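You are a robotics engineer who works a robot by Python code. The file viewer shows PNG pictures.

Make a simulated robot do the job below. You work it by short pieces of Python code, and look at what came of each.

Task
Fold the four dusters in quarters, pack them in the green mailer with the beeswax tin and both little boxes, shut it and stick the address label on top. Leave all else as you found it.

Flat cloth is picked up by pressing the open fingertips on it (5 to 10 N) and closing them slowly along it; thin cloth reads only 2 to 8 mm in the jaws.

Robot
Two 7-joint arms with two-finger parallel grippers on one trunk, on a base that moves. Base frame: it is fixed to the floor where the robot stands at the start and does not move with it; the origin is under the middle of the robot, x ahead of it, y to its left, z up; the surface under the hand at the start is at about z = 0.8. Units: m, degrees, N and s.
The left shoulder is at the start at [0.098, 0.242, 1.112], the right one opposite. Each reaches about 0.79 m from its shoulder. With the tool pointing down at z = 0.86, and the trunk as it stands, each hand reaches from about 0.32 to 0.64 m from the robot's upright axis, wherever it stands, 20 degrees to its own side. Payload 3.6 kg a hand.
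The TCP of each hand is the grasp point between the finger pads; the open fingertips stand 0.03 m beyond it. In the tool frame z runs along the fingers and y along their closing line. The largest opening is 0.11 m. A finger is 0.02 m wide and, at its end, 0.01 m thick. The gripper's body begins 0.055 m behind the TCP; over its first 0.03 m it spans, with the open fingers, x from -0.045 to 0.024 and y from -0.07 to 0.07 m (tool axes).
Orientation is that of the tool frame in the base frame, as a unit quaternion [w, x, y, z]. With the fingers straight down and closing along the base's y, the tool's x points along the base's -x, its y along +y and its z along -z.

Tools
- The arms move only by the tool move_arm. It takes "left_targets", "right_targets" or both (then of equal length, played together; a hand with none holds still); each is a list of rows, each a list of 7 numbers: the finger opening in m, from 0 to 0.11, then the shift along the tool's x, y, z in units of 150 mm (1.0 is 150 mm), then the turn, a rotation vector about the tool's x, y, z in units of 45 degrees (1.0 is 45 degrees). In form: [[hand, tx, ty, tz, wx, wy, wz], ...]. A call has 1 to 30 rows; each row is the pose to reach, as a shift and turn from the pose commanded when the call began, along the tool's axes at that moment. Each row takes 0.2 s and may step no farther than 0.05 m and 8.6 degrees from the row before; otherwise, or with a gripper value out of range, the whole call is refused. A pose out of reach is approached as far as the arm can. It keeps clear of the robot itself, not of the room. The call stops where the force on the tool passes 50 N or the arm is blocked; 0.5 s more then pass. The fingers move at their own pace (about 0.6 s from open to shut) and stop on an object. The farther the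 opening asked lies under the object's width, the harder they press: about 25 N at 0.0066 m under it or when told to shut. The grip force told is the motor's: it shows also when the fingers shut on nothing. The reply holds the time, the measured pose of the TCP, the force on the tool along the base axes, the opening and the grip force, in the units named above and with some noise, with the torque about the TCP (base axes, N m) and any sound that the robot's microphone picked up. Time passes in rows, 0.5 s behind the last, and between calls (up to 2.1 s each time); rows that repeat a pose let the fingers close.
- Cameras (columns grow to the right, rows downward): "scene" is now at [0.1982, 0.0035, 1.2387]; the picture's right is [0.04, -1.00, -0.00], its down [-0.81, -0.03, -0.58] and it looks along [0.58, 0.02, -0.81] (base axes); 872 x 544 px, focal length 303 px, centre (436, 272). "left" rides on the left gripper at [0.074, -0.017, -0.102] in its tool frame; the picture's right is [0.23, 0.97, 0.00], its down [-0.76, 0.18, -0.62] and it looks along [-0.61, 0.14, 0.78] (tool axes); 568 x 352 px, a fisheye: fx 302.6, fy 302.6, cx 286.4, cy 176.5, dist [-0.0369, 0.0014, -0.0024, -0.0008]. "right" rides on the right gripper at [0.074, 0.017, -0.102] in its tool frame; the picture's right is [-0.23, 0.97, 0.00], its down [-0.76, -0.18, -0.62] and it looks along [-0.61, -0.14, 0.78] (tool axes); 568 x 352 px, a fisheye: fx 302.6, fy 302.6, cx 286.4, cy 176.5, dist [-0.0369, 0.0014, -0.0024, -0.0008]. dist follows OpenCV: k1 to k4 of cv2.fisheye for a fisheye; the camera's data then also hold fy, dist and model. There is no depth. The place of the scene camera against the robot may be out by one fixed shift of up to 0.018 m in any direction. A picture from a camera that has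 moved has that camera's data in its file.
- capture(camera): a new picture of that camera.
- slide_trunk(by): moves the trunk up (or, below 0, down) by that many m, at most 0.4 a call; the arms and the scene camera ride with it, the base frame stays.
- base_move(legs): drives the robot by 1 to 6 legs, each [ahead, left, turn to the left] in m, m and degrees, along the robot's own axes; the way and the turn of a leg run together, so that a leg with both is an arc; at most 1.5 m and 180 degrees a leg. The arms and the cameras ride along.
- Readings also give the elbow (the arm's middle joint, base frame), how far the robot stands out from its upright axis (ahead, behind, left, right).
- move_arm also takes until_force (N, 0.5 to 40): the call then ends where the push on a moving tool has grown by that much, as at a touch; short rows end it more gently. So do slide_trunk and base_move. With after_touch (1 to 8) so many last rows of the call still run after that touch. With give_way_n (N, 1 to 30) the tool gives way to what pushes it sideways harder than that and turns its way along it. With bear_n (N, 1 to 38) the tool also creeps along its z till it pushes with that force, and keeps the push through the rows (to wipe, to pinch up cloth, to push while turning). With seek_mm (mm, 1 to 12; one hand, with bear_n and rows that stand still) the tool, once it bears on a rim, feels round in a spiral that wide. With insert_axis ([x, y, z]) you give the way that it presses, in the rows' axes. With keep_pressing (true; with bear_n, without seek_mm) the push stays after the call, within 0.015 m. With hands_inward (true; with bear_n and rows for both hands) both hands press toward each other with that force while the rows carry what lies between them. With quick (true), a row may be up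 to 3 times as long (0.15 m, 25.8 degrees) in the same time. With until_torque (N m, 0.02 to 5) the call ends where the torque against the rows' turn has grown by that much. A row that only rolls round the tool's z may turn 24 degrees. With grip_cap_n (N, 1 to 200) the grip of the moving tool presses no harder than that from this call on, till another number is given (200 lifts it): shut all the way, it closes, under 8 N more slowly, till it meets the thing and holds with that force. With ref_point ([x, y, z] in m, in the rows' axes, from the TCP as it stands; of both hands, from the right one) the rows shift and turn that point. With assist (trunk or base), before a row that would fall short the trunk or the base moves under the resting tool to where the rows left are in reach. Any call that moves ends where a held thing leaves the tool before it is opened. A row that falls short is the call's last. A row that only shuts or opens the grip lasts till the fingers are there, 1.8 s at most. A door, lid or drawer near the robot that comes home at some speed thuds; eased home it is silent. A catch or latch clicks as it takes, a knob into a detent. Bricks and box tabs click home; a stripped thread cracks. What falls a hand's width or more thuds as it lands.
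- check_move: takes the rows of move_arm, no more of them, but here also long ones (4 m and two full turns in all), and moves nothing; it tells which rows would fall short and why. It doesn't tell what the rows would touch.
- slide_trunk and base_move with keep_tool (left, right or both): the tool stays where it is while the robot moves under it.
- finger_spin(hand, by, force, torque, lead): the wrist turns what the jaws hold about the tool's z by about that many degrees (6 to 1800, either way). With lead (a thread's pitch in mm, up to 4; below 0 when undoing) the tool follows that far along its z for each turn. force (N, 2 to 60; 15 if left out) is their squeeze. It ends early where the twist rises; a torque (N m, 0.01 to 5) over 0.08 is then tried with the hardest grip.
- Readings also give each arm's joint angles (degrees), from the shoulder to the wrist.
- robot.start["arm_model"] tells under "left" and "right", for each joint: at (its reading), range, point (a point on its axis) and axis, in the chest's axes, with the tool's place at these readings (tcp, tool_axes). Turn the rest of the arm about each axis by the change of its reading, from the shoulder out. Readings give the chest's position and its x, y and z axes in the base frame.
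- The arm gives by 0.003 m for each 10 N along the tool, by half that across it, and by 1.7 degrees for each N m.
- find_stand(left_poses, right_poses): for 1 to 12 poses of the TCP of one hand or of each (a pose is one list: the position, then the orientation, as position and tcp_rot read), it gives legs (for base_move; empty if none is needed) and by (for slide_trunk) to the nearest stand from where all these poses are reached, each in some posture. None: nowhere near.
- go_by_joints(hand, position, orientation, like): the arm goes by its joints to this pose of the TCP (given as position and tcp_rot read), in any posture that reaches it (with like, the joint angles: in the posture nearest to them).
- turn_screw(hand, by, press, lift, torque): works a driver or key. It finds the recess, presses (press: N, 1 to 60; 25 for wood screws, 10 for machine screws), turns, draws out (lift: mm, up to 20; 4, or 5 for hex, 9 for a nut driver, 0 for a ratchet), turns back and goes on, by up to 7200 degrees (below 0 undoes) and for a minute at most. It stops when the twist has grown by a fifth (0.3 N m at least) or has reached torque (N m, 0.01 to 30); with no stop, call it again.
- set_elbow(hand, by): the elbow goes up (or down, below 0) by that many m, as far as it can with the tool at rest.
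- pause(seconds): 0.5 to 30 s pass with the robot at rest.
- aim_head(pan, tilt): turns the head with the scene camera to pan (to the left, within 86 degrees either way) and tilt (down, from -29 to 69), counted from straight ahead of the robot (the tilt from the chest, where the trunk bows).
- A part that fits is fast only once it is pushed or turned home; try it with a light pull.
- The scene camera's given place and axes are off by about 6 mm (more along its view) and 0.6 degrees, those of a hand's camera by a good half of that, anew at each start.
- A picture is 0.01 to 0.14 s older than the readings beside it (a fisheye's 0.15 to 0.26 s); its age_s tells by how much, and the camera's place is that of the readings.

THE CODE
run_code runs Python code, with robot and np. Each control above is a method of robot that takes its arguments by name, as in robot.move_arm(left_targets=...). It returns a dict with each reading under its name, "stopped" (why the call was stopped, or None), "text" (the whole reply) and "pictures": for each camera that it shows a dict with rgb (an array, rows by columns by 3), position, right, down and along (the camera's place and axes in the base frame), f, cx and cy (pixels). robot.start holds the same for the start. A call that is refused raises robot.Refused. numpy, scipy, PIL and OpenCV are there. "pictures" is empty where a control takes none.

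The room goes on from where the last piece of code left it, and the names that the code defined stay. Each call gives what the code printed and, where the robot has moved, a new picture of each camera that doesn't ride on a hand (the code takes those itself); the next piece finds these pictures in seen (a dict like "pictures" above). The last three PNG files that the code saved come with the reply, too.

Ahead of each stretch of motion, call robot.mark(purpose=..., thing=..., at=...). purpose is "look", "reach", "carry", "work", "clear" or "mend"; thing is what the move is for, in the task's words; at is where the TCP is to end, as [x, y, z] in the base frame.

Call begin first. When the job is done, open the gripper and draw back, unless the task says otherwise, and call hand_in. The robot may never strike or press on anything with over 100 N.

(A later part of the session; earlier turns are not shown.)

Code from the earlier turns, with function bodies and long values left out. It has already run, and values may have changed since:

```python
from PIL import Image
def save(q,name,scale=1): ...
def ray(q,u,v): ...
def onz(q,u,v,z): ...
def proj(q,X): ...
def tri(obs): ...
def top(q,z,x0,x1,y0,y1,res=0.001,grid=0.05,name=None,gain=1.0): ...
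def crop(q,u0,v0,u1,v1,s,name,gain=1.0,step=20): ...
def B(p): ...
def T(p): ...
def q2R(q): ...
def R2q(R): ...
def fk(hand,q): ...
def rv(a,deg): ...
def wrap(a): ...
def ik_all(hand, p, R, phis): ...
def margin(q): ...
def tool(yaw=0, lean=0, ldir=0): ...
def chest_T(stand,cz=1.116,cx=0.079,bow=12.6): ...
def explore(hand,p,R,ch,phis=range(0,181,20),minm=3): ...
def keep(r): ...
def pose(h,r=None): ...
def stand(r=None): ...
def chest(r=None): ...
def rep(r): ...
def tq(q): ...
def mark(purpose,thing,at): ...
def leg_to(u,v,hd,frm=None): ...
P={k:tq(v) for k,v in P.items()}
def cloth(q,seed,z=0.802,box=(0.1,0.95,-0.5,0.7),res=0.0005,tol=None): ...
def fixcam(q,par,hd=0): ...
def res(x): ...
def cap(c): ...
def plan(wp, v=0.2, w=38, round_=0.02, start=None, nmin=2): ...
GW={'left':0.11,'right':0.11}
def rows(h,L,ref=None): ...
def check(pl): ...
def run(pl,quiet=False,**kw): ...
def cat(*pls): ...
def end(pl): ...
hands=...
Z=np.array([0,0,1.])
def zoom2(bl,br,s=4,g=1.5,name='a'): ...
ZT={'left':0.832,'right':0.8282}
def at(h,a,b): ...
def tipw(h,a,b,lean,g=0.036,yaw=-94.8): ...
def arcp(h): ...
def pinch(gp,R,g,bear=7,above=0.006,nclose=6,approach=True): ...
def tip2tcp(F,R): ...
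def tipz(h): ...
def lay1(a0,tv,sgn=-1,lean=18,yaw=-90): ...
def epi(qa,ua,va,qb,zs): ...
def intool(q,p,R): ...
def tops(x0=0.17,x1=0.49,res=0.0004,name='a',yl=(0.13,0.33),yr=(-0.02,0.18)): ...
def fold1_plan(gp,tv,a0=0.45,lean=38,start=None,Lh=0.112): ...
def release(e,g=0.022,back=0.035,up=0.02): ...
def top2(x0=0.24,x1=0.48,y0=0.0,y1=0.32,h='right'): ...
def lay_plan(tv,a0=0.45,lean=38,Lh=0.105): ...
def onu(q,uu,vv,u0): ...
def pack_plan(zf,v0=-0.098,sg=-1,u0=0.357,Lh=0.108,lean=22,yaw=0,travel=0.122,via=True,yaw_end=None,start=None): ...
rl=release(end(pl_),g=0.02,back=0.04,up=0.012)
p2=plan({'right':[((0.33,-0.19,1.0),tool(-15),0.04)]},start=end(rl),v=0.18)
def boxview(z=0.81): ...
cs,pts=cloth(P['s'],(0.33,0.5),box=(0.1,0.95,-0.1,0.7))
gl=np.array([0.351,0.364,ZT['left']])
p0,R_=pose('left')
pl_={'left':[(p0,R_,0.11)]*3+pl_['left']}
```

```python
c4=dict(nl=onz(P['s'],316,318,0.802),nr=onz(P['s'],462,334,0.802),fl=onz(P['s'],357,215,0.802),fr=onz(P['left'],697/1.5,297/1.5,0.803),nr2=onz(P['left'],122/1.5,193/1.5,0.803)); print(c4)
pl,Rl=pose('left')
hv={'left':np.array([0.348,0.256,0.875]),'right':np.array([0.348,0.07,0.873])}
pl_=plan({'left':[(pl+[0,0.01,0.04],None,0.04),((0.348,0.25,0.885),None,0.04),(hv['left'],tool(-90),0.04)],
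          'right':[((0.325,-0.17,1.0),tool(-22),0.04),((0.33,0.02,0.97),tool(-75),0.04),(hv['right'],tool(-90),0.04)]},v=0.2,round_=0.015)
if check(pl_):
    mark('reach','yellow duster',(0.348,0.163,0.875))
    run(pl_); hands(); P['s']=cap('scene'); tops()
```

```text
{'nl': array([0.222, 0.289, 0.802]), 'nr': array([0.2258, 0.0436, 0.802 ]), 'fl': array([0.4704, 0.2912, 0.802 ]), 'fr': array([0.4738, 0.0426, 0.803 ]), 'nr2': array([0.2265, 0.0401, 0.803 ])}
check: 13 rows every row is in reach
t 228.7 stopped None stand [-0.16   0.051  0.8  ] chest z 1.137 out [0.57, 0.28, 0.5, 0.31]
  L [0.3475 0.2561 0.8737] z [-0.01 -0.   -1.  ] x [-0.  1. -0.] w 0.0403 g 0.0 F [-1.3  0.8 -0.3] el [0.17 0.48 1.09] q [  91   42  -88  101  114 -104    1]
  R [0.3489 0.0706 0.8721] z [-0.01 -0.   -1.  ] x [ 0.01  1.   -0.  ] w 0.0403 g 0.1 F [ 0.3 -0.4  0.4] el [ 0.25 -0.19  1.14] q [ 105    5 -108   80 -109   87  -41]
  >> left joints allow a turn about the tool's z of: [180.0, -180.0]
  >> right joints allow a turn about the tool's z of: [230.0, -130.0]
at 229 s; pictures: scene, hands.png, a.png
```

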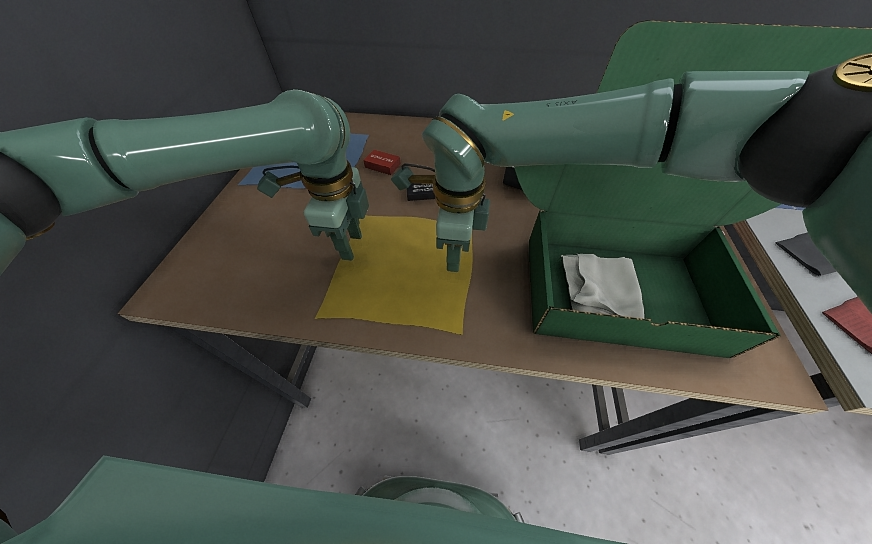

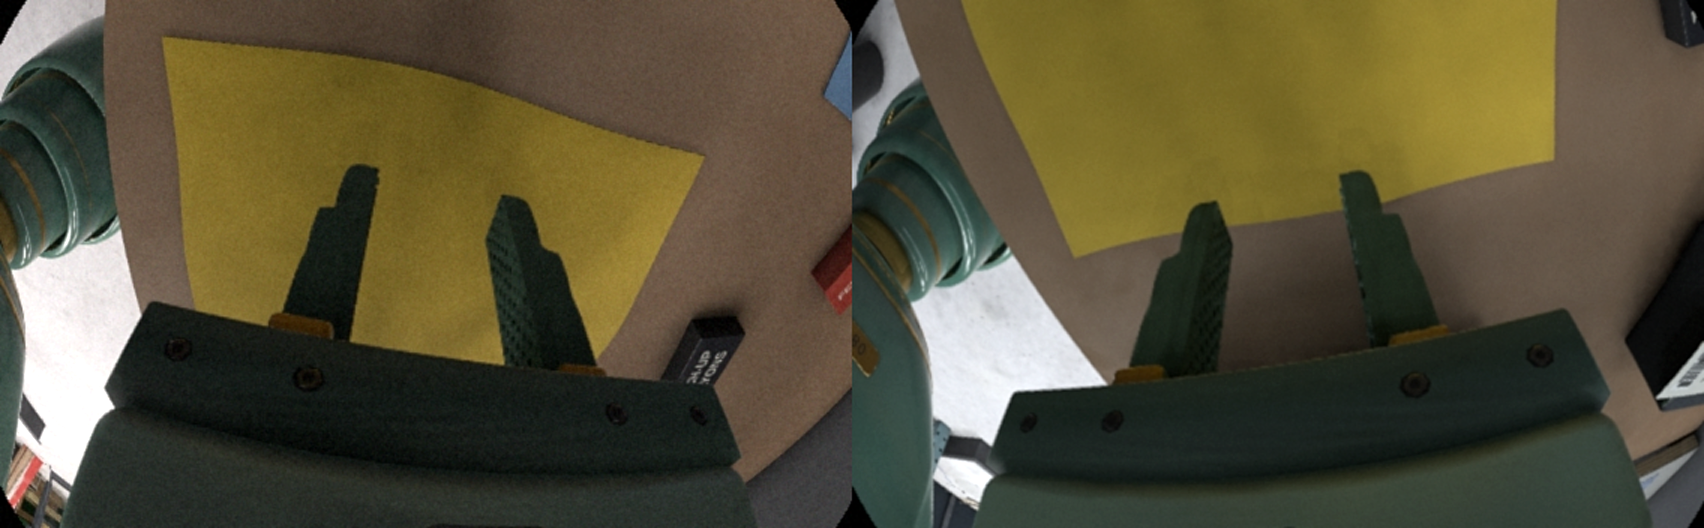

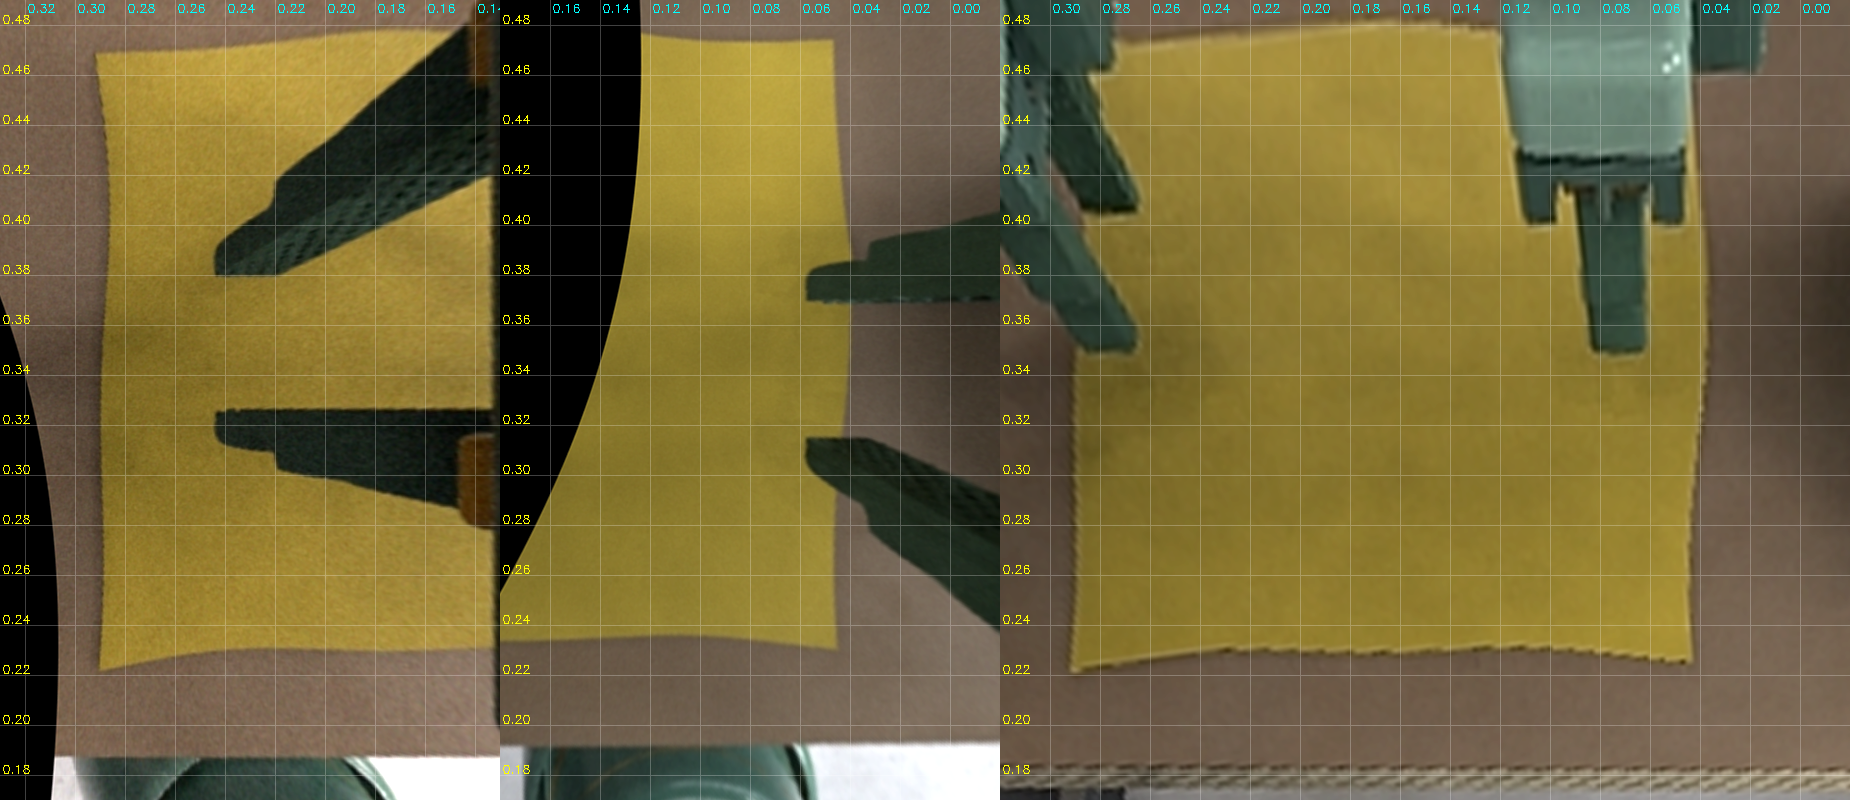

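```python
import inspect
print(pose('left'),pose('right'),stand(),GW)
hands(); tops()
```

```text
(array([0.3475, 0.2561, 0.8737]), array([[-0.0045,  1.    , -0.006 ],
       [ 1.    ,  0.0045, -0.002 ],
       [-0.002 , -0.006 , -1.    ]])) (array([0.3489, 0.0706, 0.8721]), array([[ 0.0083,  0.9999, -0.006 ],
       [ 1.    , -0.0083, -0.002 ],
       [-0.002 , -0.006 , -1.    ]])) [-0.1599  0.0514  0.8   ] {'left': 0.04, 'right': 0.04}
at 229 s; pictures: hands.png, a.png
```

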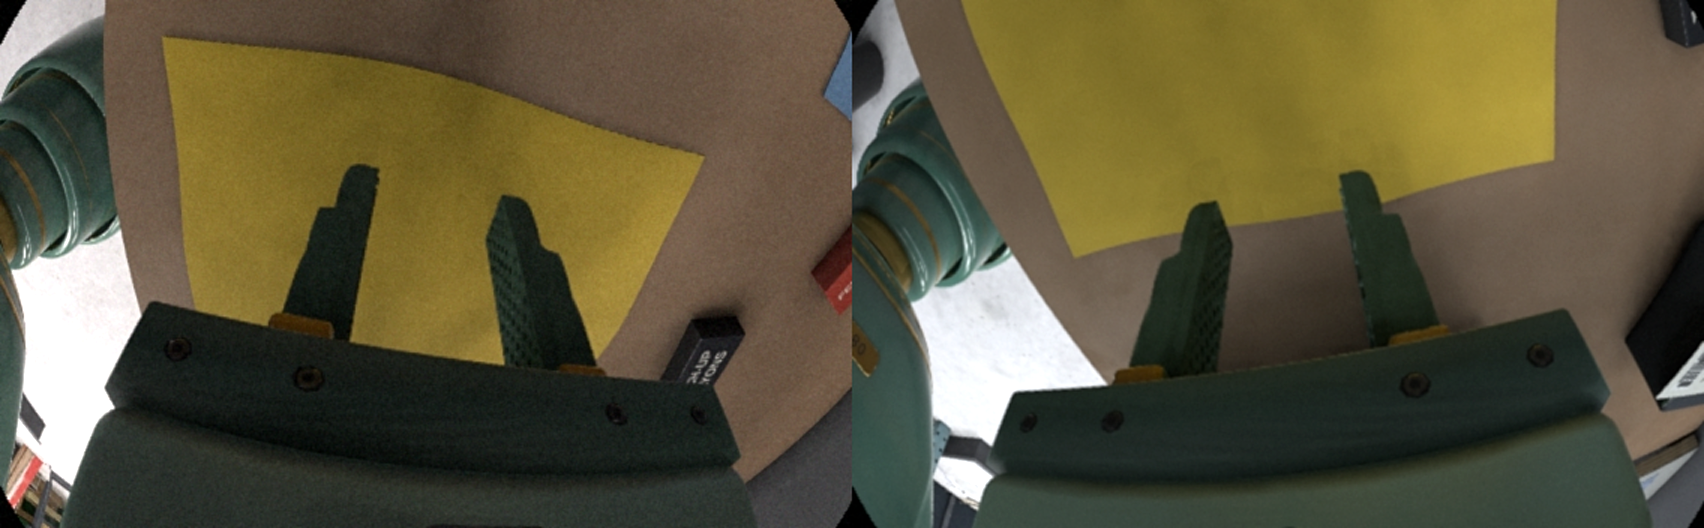

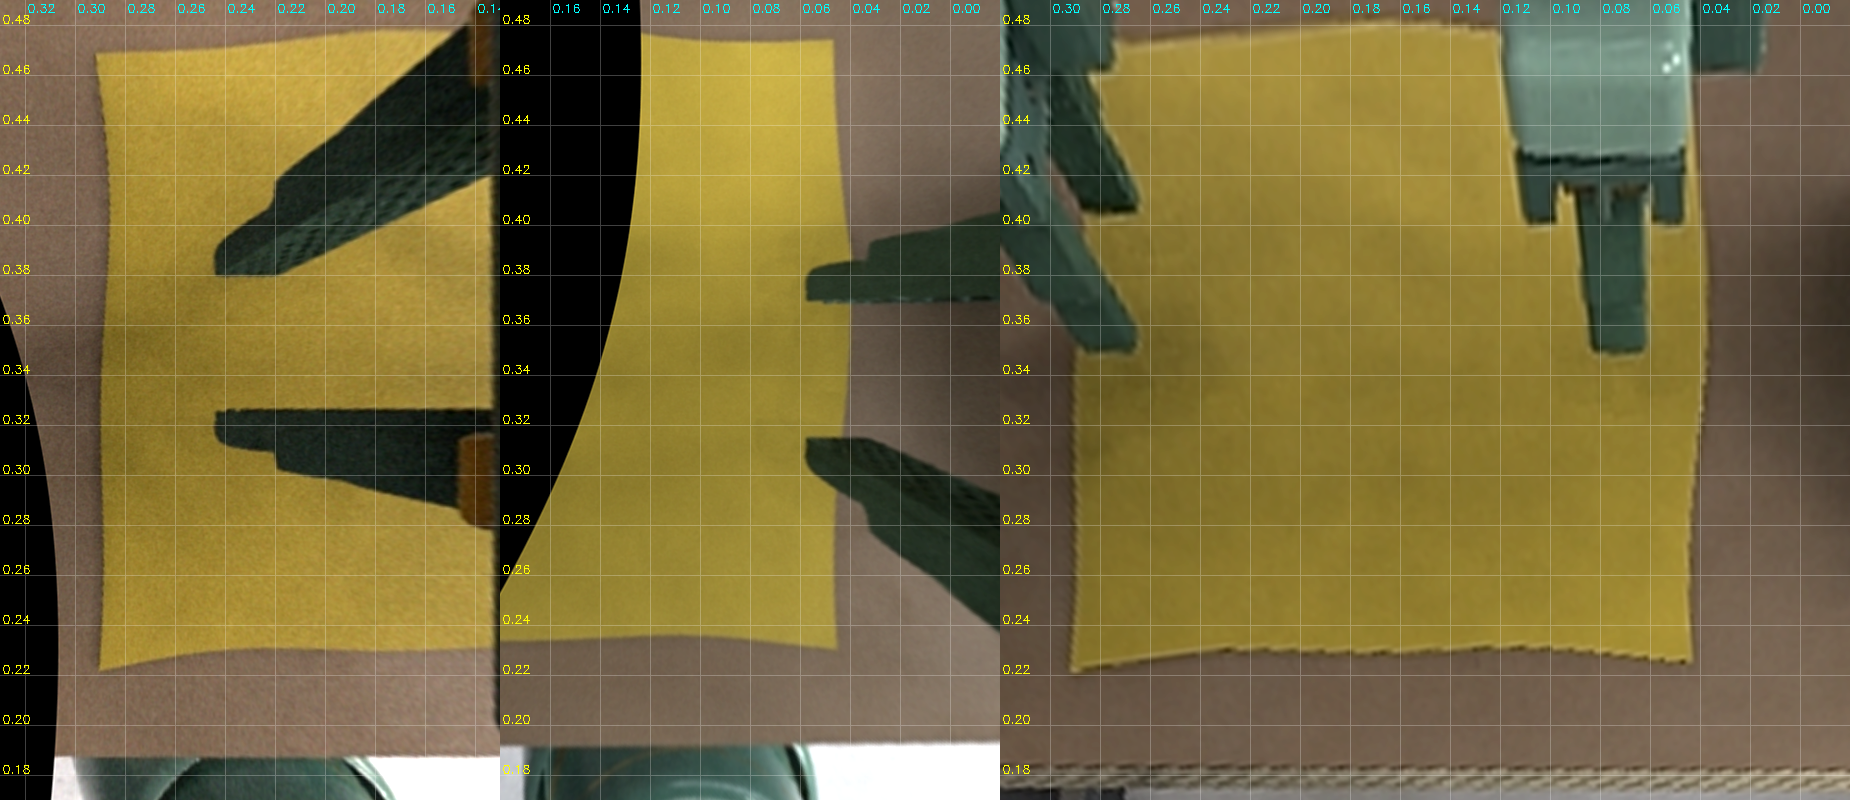

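```python
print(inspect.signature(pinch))
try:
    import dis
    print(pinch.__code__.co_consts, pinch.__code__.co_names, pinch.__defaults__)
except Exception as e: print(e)
print(pose('left')[0],pose('right')[0],GW)
```

```text
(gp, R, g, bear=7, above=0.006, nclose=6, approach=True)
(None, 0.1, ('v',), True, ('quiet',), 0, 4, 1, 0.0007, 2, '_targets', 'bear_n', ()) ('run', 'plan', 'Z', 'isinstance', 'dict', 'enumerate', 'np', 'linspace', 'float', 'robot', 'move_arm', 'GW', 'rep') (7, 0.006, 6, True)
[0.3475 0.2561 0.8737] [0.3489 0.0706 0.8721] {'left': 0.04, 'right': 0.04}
at 229 s; pictures: none, as the robot has not moved
```

```python
gp={'left':np.array([0.3485,0.256,ZT['left']]),'right':np.array([0.353,0.072,ZT['right']])}
mark('reach','yellow duster',gp['right'])
r=pinch(gp,tool(-90),0.04)
if r['left_width']>0.0012 and r['right_width']>0.0012:
    tv={'left':0.256,'right':0.072}
    pl_=fold1_plan(gp,tv)
    pl2=cat(pl_,release(end(pl_)))
    if check(pl2):
        mark('work','yellow duster',end(pl_)['right'][0])
        run(pl2)
hands(); P['s']=cap('scene'); top2()
```

```text
t 233.3 stopped None stand [-0.16   0.051  0.8  ] chest z 1.1372 out [0.57, 0.28, 0.49, 0.31]
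  L [0.3486 0.2558 0.8317] z [ 0.01  0.   -1.  ] x [0.01 1.   0.  ] w 0.0021 g 25.0 F [-0.5  0.5  6.9] el [0.17 0.48 1.06] q [  85   41  -89   98  107 -100   -2]
  R [0.3524 0.0723 0.8284] z [ 0.01 -0.   -1.  ] x [-0.  1. -0.] w 0.0021 g 25.0 F [-0.2 -0.5  7.8] el [ 0.25 -0.18  1.12] q [ 100    4 -110   77 -111   83  -41]
  >> left joints allow a turn about the tool's z of: [170.0, -180.0]
  >> right joints allow a turn about the tool's z of: [230.0, -130.0]
check: 20 rows every row is in reach
t 237.8 stopped None stand [-0.16   0.051  0.8  ] chest z 1.1372 out [0.49, 0.28, 0.55, 0.31]
  L [0.2905 0.2563 0.8876] z [ 0.61  0.   -0.79] x [-0.01  1.   -0.  ] w 0.0221 g 0.1 F [-2.2 -0.1 -0.7] el [0.11 0.54 1.06] q [  78   56  -88  139   63 -101   26]
  R [0.2906 0.0714 0.8845] z [ 0.62  0.   -0.79] x [-0.  1.  0.] w 0.0221 g 0.2 F [ 0.6 -0.4  0.3] el [ 0.24 -0.16  1.19] q [ 115    0 -120  116 -154   92   10]
  >> left joints allow a turn about the tool's z of: [220.0, -210.0]
  >> right joints allow a turn about the tool's z of: [170.0, -220.0]
at 238 s; pictures: scene, hands.png, a.png
```

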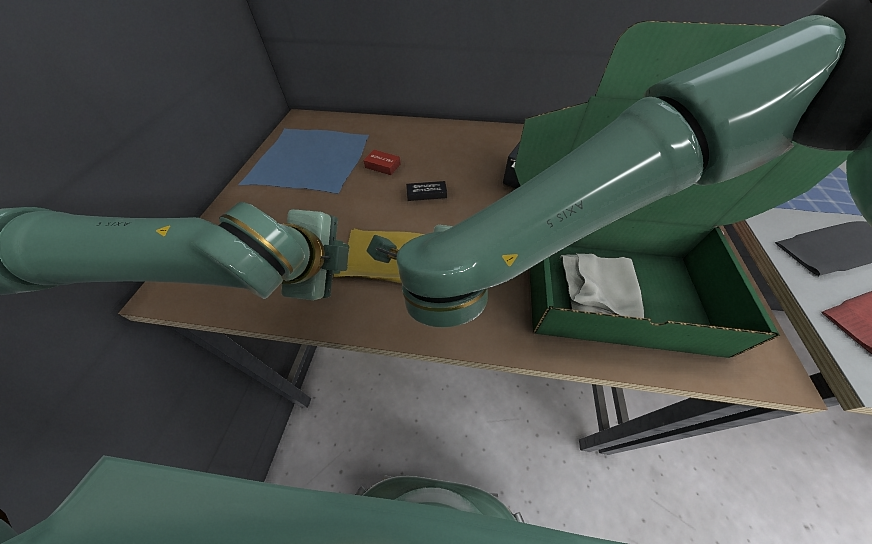

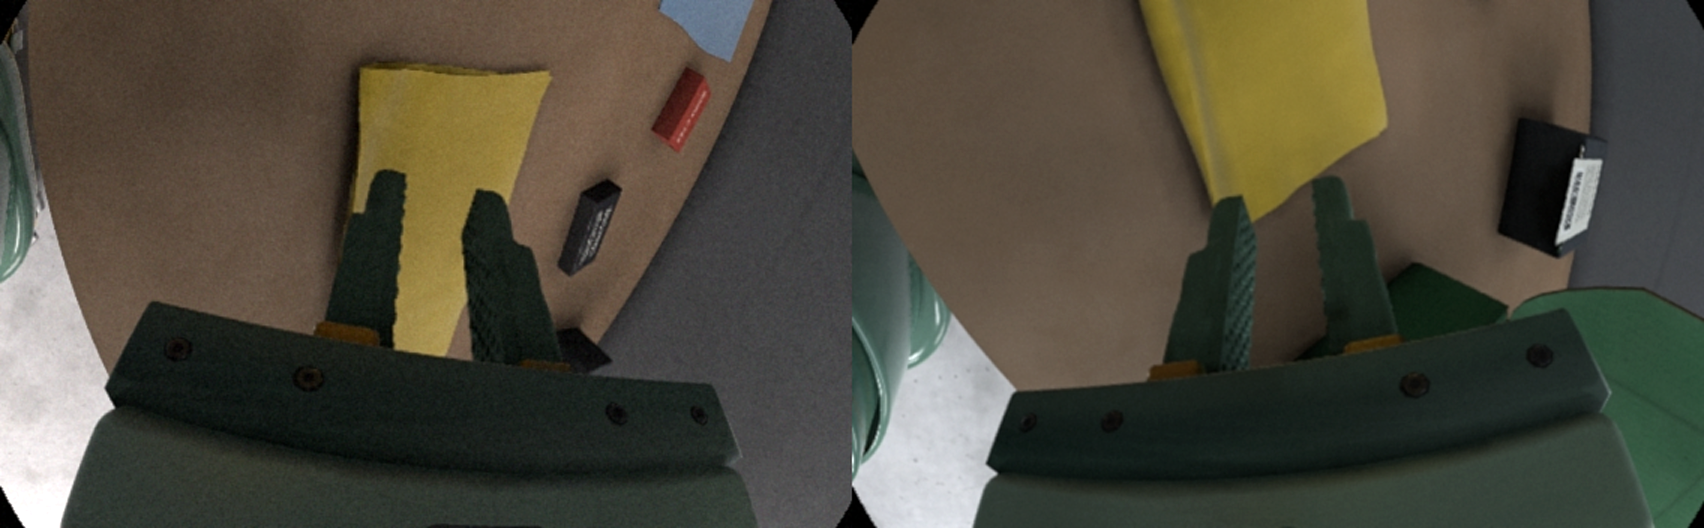

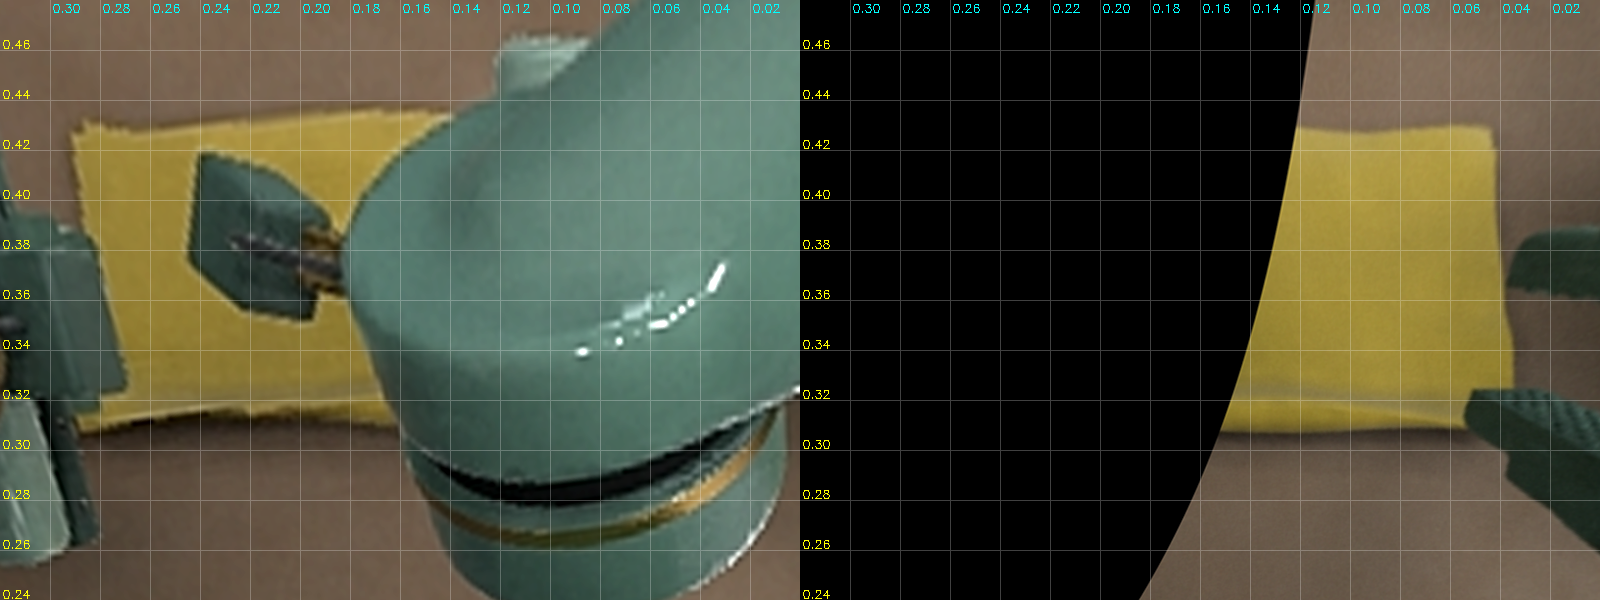

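```python
mid=np.array([0.369,0.164,ZT['right']+0.002])
pl_=plan({'left':[((0.33,0.31,0.92),tool(-90,20,0),0.04),((0.385,0.35,0.93),tool(-90),0.11),((0.42,0.38,0.93),tool(-90),0.11)],
          'right':[((0.31,0.09,0.93),tool(-65,15,0),0.07),((0.36,0.155,0.885),tool(-10),0.07),(mid+Z*0.008,tool(0),0.07)]},v=0.16)
if check(pl_):
    mark('reach','yellow duster',mid)
    run(pl_)
hands(); P['s']=cap('scene'); top2()
```

```text
check: 15 rows every row is in reach
t 241.3 stopped None stand [-0.16   0.051  0.8  ] chest z 1.138 out [0.66, 0.28, 0.52, 0.31]
  L [0.4211 0.3805 0.9309] z [-0. -0. -1.] x [ 0.  1. -0.] w 0.11 g 0.1 F [-1.4  0.5 -0.1] el [0.16 0.5  1.11] q [  95   46  -83   78  122 -112  -23]
  R [0.3709 0.1641 0.8378] z [-0. -0. -1.] x [-1.  0.  0.] w 0.0697 g 0.0 F [-0.1 -0.4  0. ] el [ 0.22 -0.07  1.12] q [ 100  -18 -117   47  -96   84 -141]
  >> left joints allow a turn about the tool's z of: [170.0, -220.0]
  >> right joints allow a turn about the tool's z of: [310.0, -30.0]
at 241 s; pictures: scene, hands.png, a.png
```

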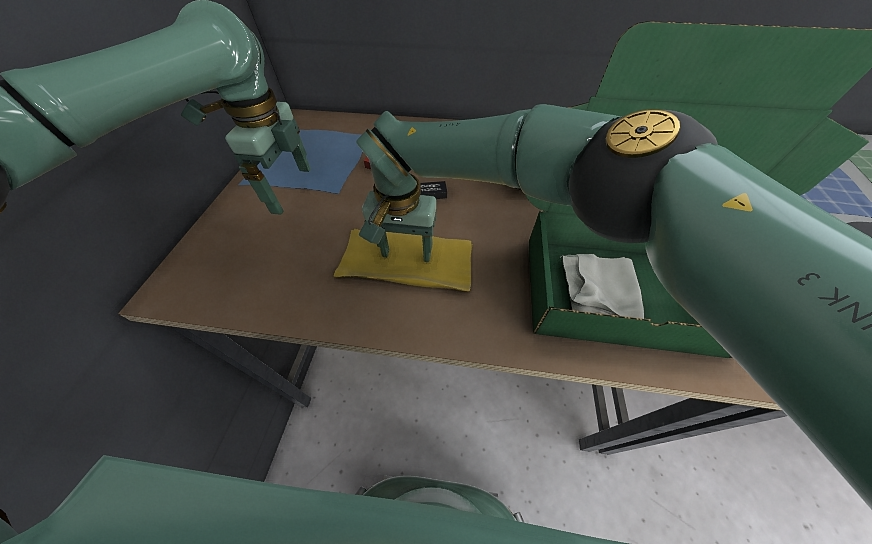

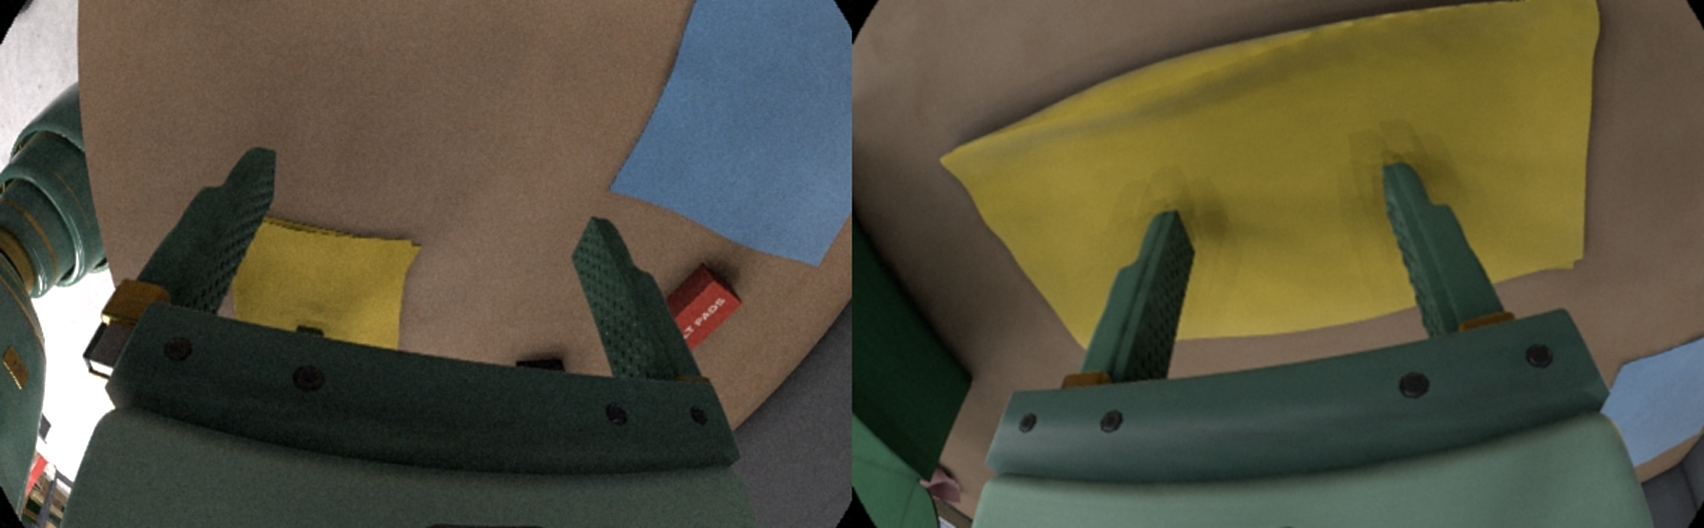

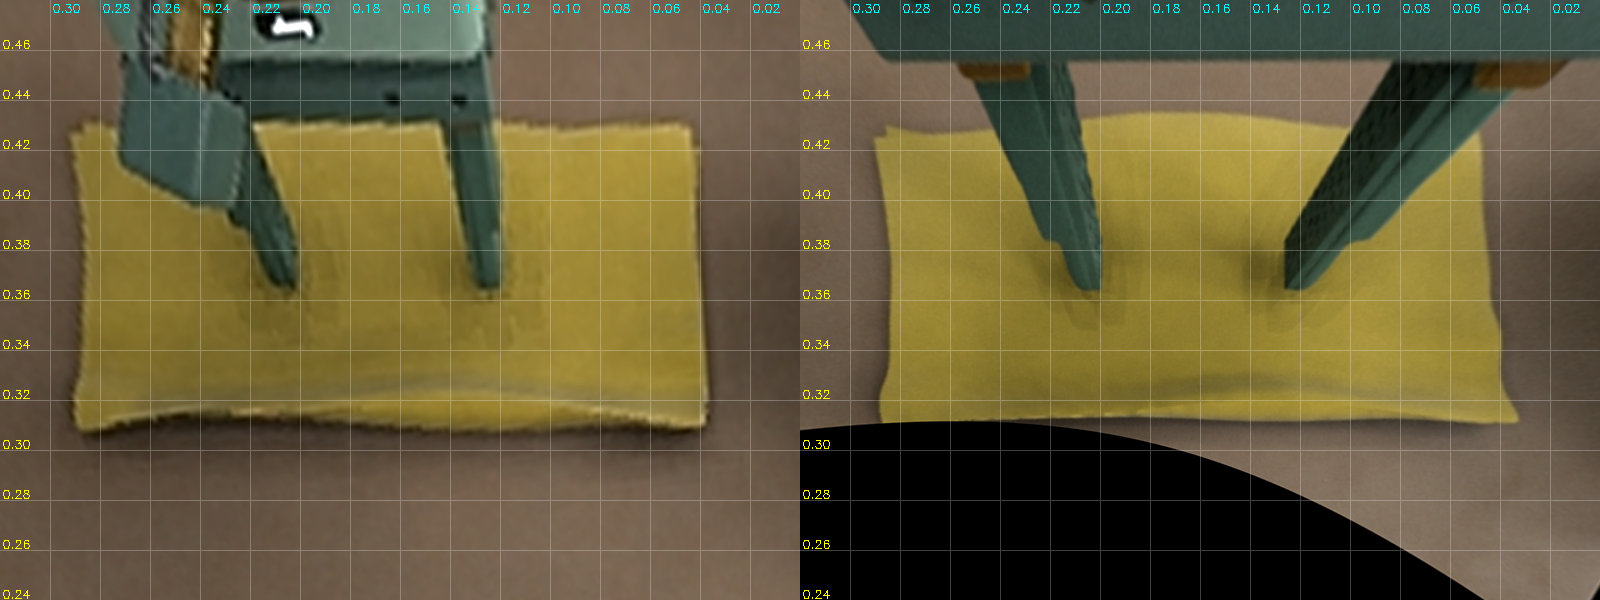

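```python
def gather2(h='right',g=0.07,yaw=0,g1=0.016,bear=9):
    rw=[[g,0,0,0,0,0,0]]*4+[[float(x),0.0007*(i%2*2-1),0,0,0,0,0] for i,x in enumerate(np.linspace(g,g1,9)[1:])]
    r=rep(robot.move_arm(**{h+'_targets':rw},bear_n=bear)); GW[h]=g1
    return r
def slant_shut(h='right',yaw=0,g1=0.016,lean=20,up=0.006):
    p,R=pose(h); R1=tool(yaw,lean,90+yaw); F=np.array([p[0],p[1],tipz(h)+up]); p1=tip2tcp(F,R1)
    pl=plan({h:[(p1,R1,g1)]},v=0.1)
    pl[h]+= [(p1,R1,0.0)]*3
    return run(pl)
mark('work','yellow duster',mid)
r=gather2()
r=slant_shut()
hands(); P['s']=cap('scene'); top2()
```

```text
t 244.7 stopped None stand [-0.16   0.051  0.8  ] chest z 1.1381 out [0.65, 0.28, 0.52, 0.31]
  L [0.4206 0.3801 0.9311] z [ 0.  0. -1.] x [0. 1. 0.] w 0.11 g 0.1 F [-1.1  0.4 -0.1] el [0.16 0.5  1.11] q [  95   46  -83   78  122 -112  -23]
  R [0.37   0.1645 0.8297] z [ 0. -0. -1.] x [-1.  0. -0.] w 0.0148 g 2.9 F [-0.3  0.1 10.7] el [ 0.22 -0.07  1.11] q [ 100  -18 -117   47  -96   82 -140]
  >> right joints allow a turn about the tool's z of: [310.0, -30.0]
t 251.2 stopped None stand [-0.16   0.051  0.8  ] chest z 1.138 out [0.65, 0.28, 0.52, 0.3]
  L [0.4207 0.38   0.9311] z [ 0.  0. -1.] x [0. 1. 0.] w 0.11 g 0.1 F [-1.3  0.6 -0.4] el [0.16 0.5  1.11] q [  95   46  -83   78  122 -112  -23]
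  R [0.3705 0.1531 0.8314] z [-0.01  0.34 -0.94] x [-1.    0.    0.01] w 0.006 g 2.5 F [-0.5 -1.2  6.5] el [ 0.24 -0.16  1.1 ] q [  96    0 -107   67  -95   63 -133]
  >> right joints allow a turn about the tool's z of: [310.0, -30.0]
at 251 s; pictures: scene, hands.png, a.png
```

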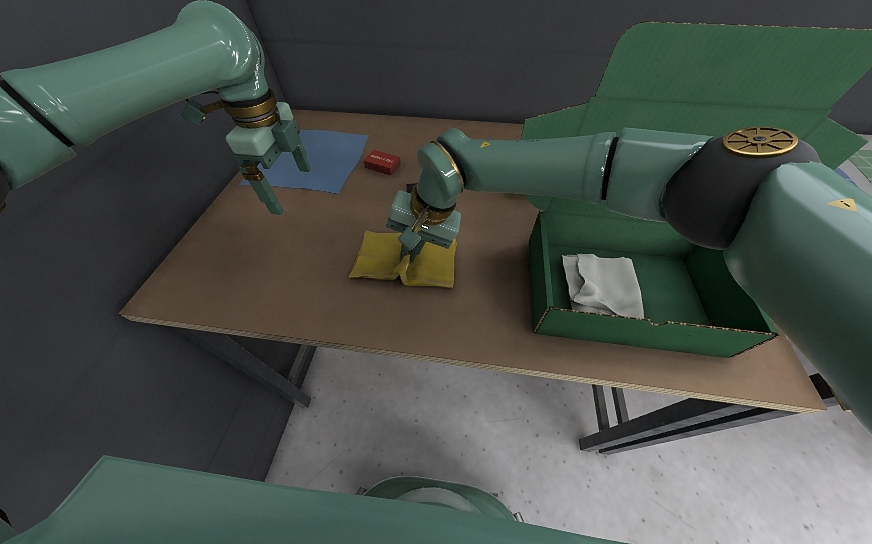

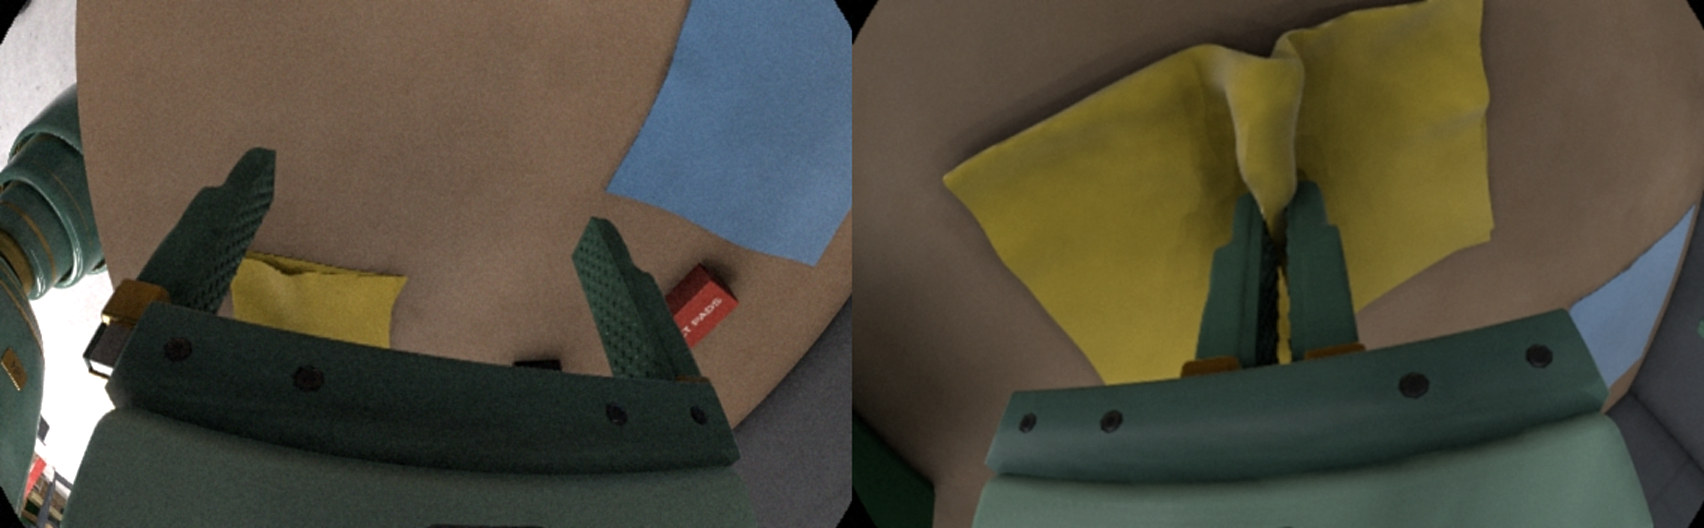

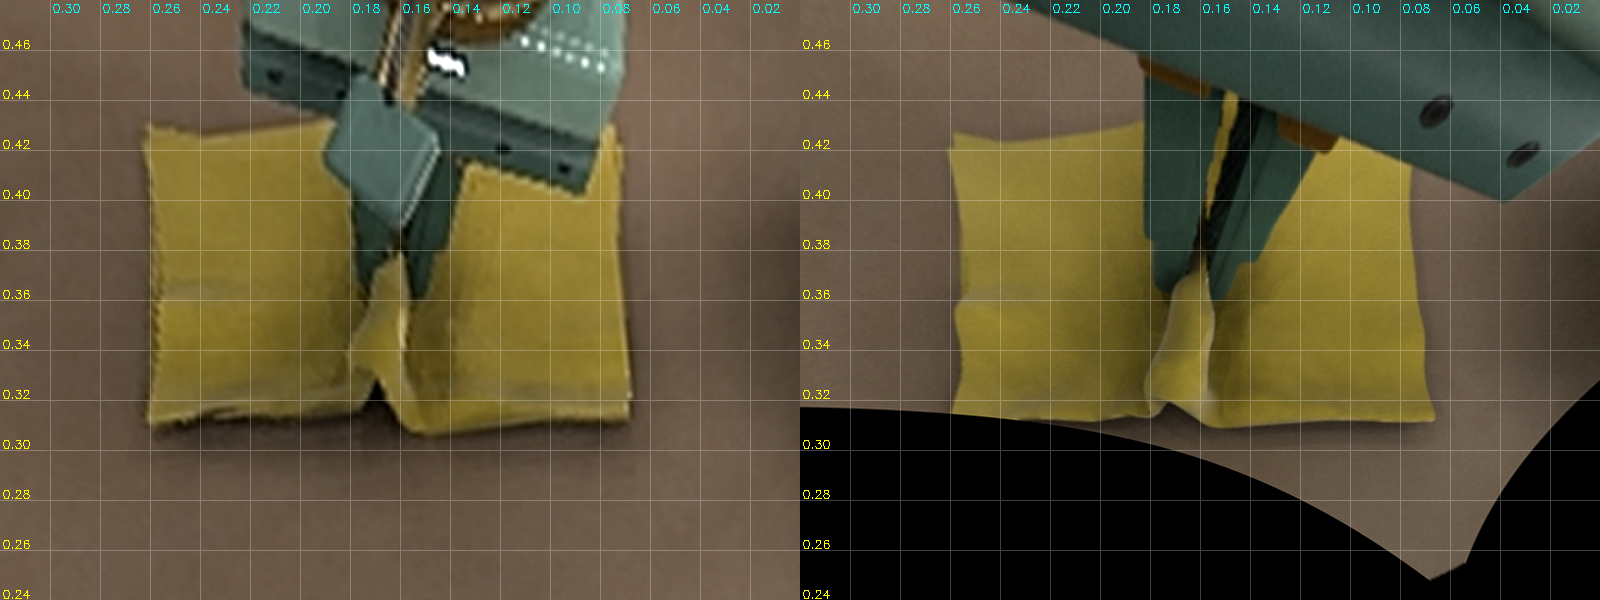

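```python
r=robot.capture(camera='right'); print(r['text'][:1500])
```

```text
taken
at 251 s; pictures: none, as the robot has not moved
```

```python
p,R=pose('right'); F=p+R[:,2]*0.03
R1=tool(0,17,90)
mark('carry','yellow duster',(0.35,0.07,1.03))
r=run(plan({'right':[(tip2tcp(F+[0,0,0.012],R1),R1,0)]},v=0.06))
hands()
```

```text
t 252.4 stopped None stand [-0.16   0.051  0.8  ] chest z 1.1379 out [0.65, 0.28, 0.52, 0.3]
  L [0.4211 0.3802 0.9309] z [-0.  0. -1.] x [0. 1. 0.] w 0.11 g 0.1 F [-1.1  0.5 -0.4] el [0.16 0.5  1.11] q [  95   46  -83   78  122 -112  -23]
  R [0.37   0.155  0.8411] z [-0.    0.29 -0.96] x [-1. -0.  0.] w 0.0039 g 25.0 F [-0.2 -0.   0. ] el [ 0.24 -0.15  1.11] q [  98   -2 -108   66  -96   66 -132]
  >> right joints allow a turn about the tool's z of: [310.0, -40.0]
at 252 s; pictures: scene, hands.png
```

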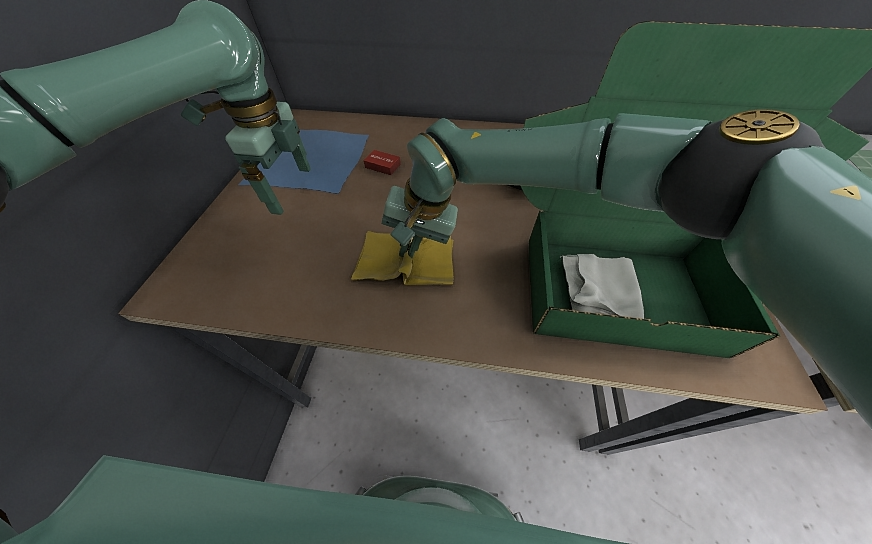

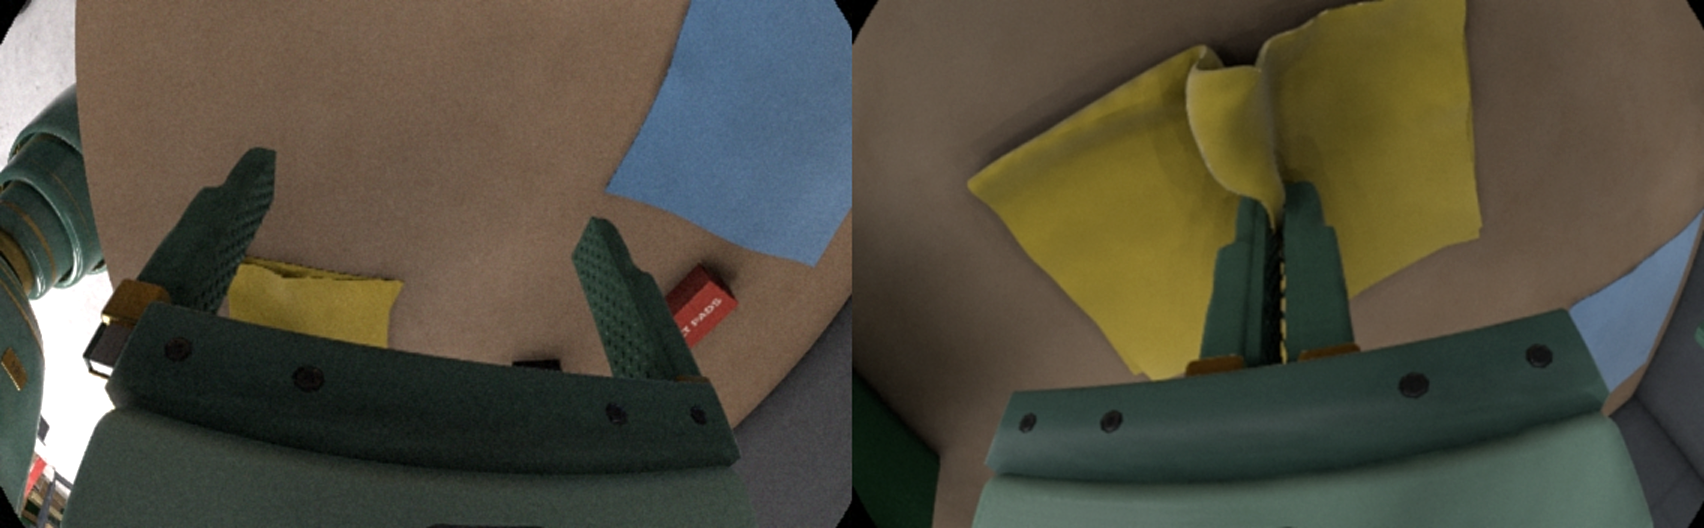

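```python
R1=tool(0)
pl_=plan({'right':[((0.368,0.163,0.90),tool(0,8,90),0),((0.365,0.155,0.97),R1,0),((0.355,0.09,1.025),R1,0)]},v=0.14)
r=run(pl_)
hands(); P['s']=cap('scene')
zoom2 and None
q=P['s']; c=proj(q,np.array([0.355,0.09,0.94])); print(c)
crop(q,int(c[0])-90,int(c[1])-90,int(c[0])+90,int(c[1])+90,5,'a')
```

```text
t 254.9 stopped None stand [-0.16   0.051  0.8  ] chest z 1.1379 out [0.65, 0.28, 0.52, 0.3]
  L [0.421  0.3801 0.9305] z [-0. -0. -1.] x [ 0.  1. -0.] w 0.11 g 0.0 F [-0.9  0.6 -0.2] el [0.16 0.5  1.11] q [  95   46  -83   78  122 -112  -23]
  R [0.3542 0.0909 1.0255] z [ 0. -0. -1.] x [-1. -0. -0.] w 0.0036 g 25.0 F [-0.3 -0.1  0.3] el [ 0.22 -0.16  1.25] q [ 126    1 -110   75  -90   96 -141]
  >> right joints allow a turn about the tool's z of: [310.0, -30.0]
[444.7053 213.2551]
at 256 s; pictures: scene, hands.png, a.png
```

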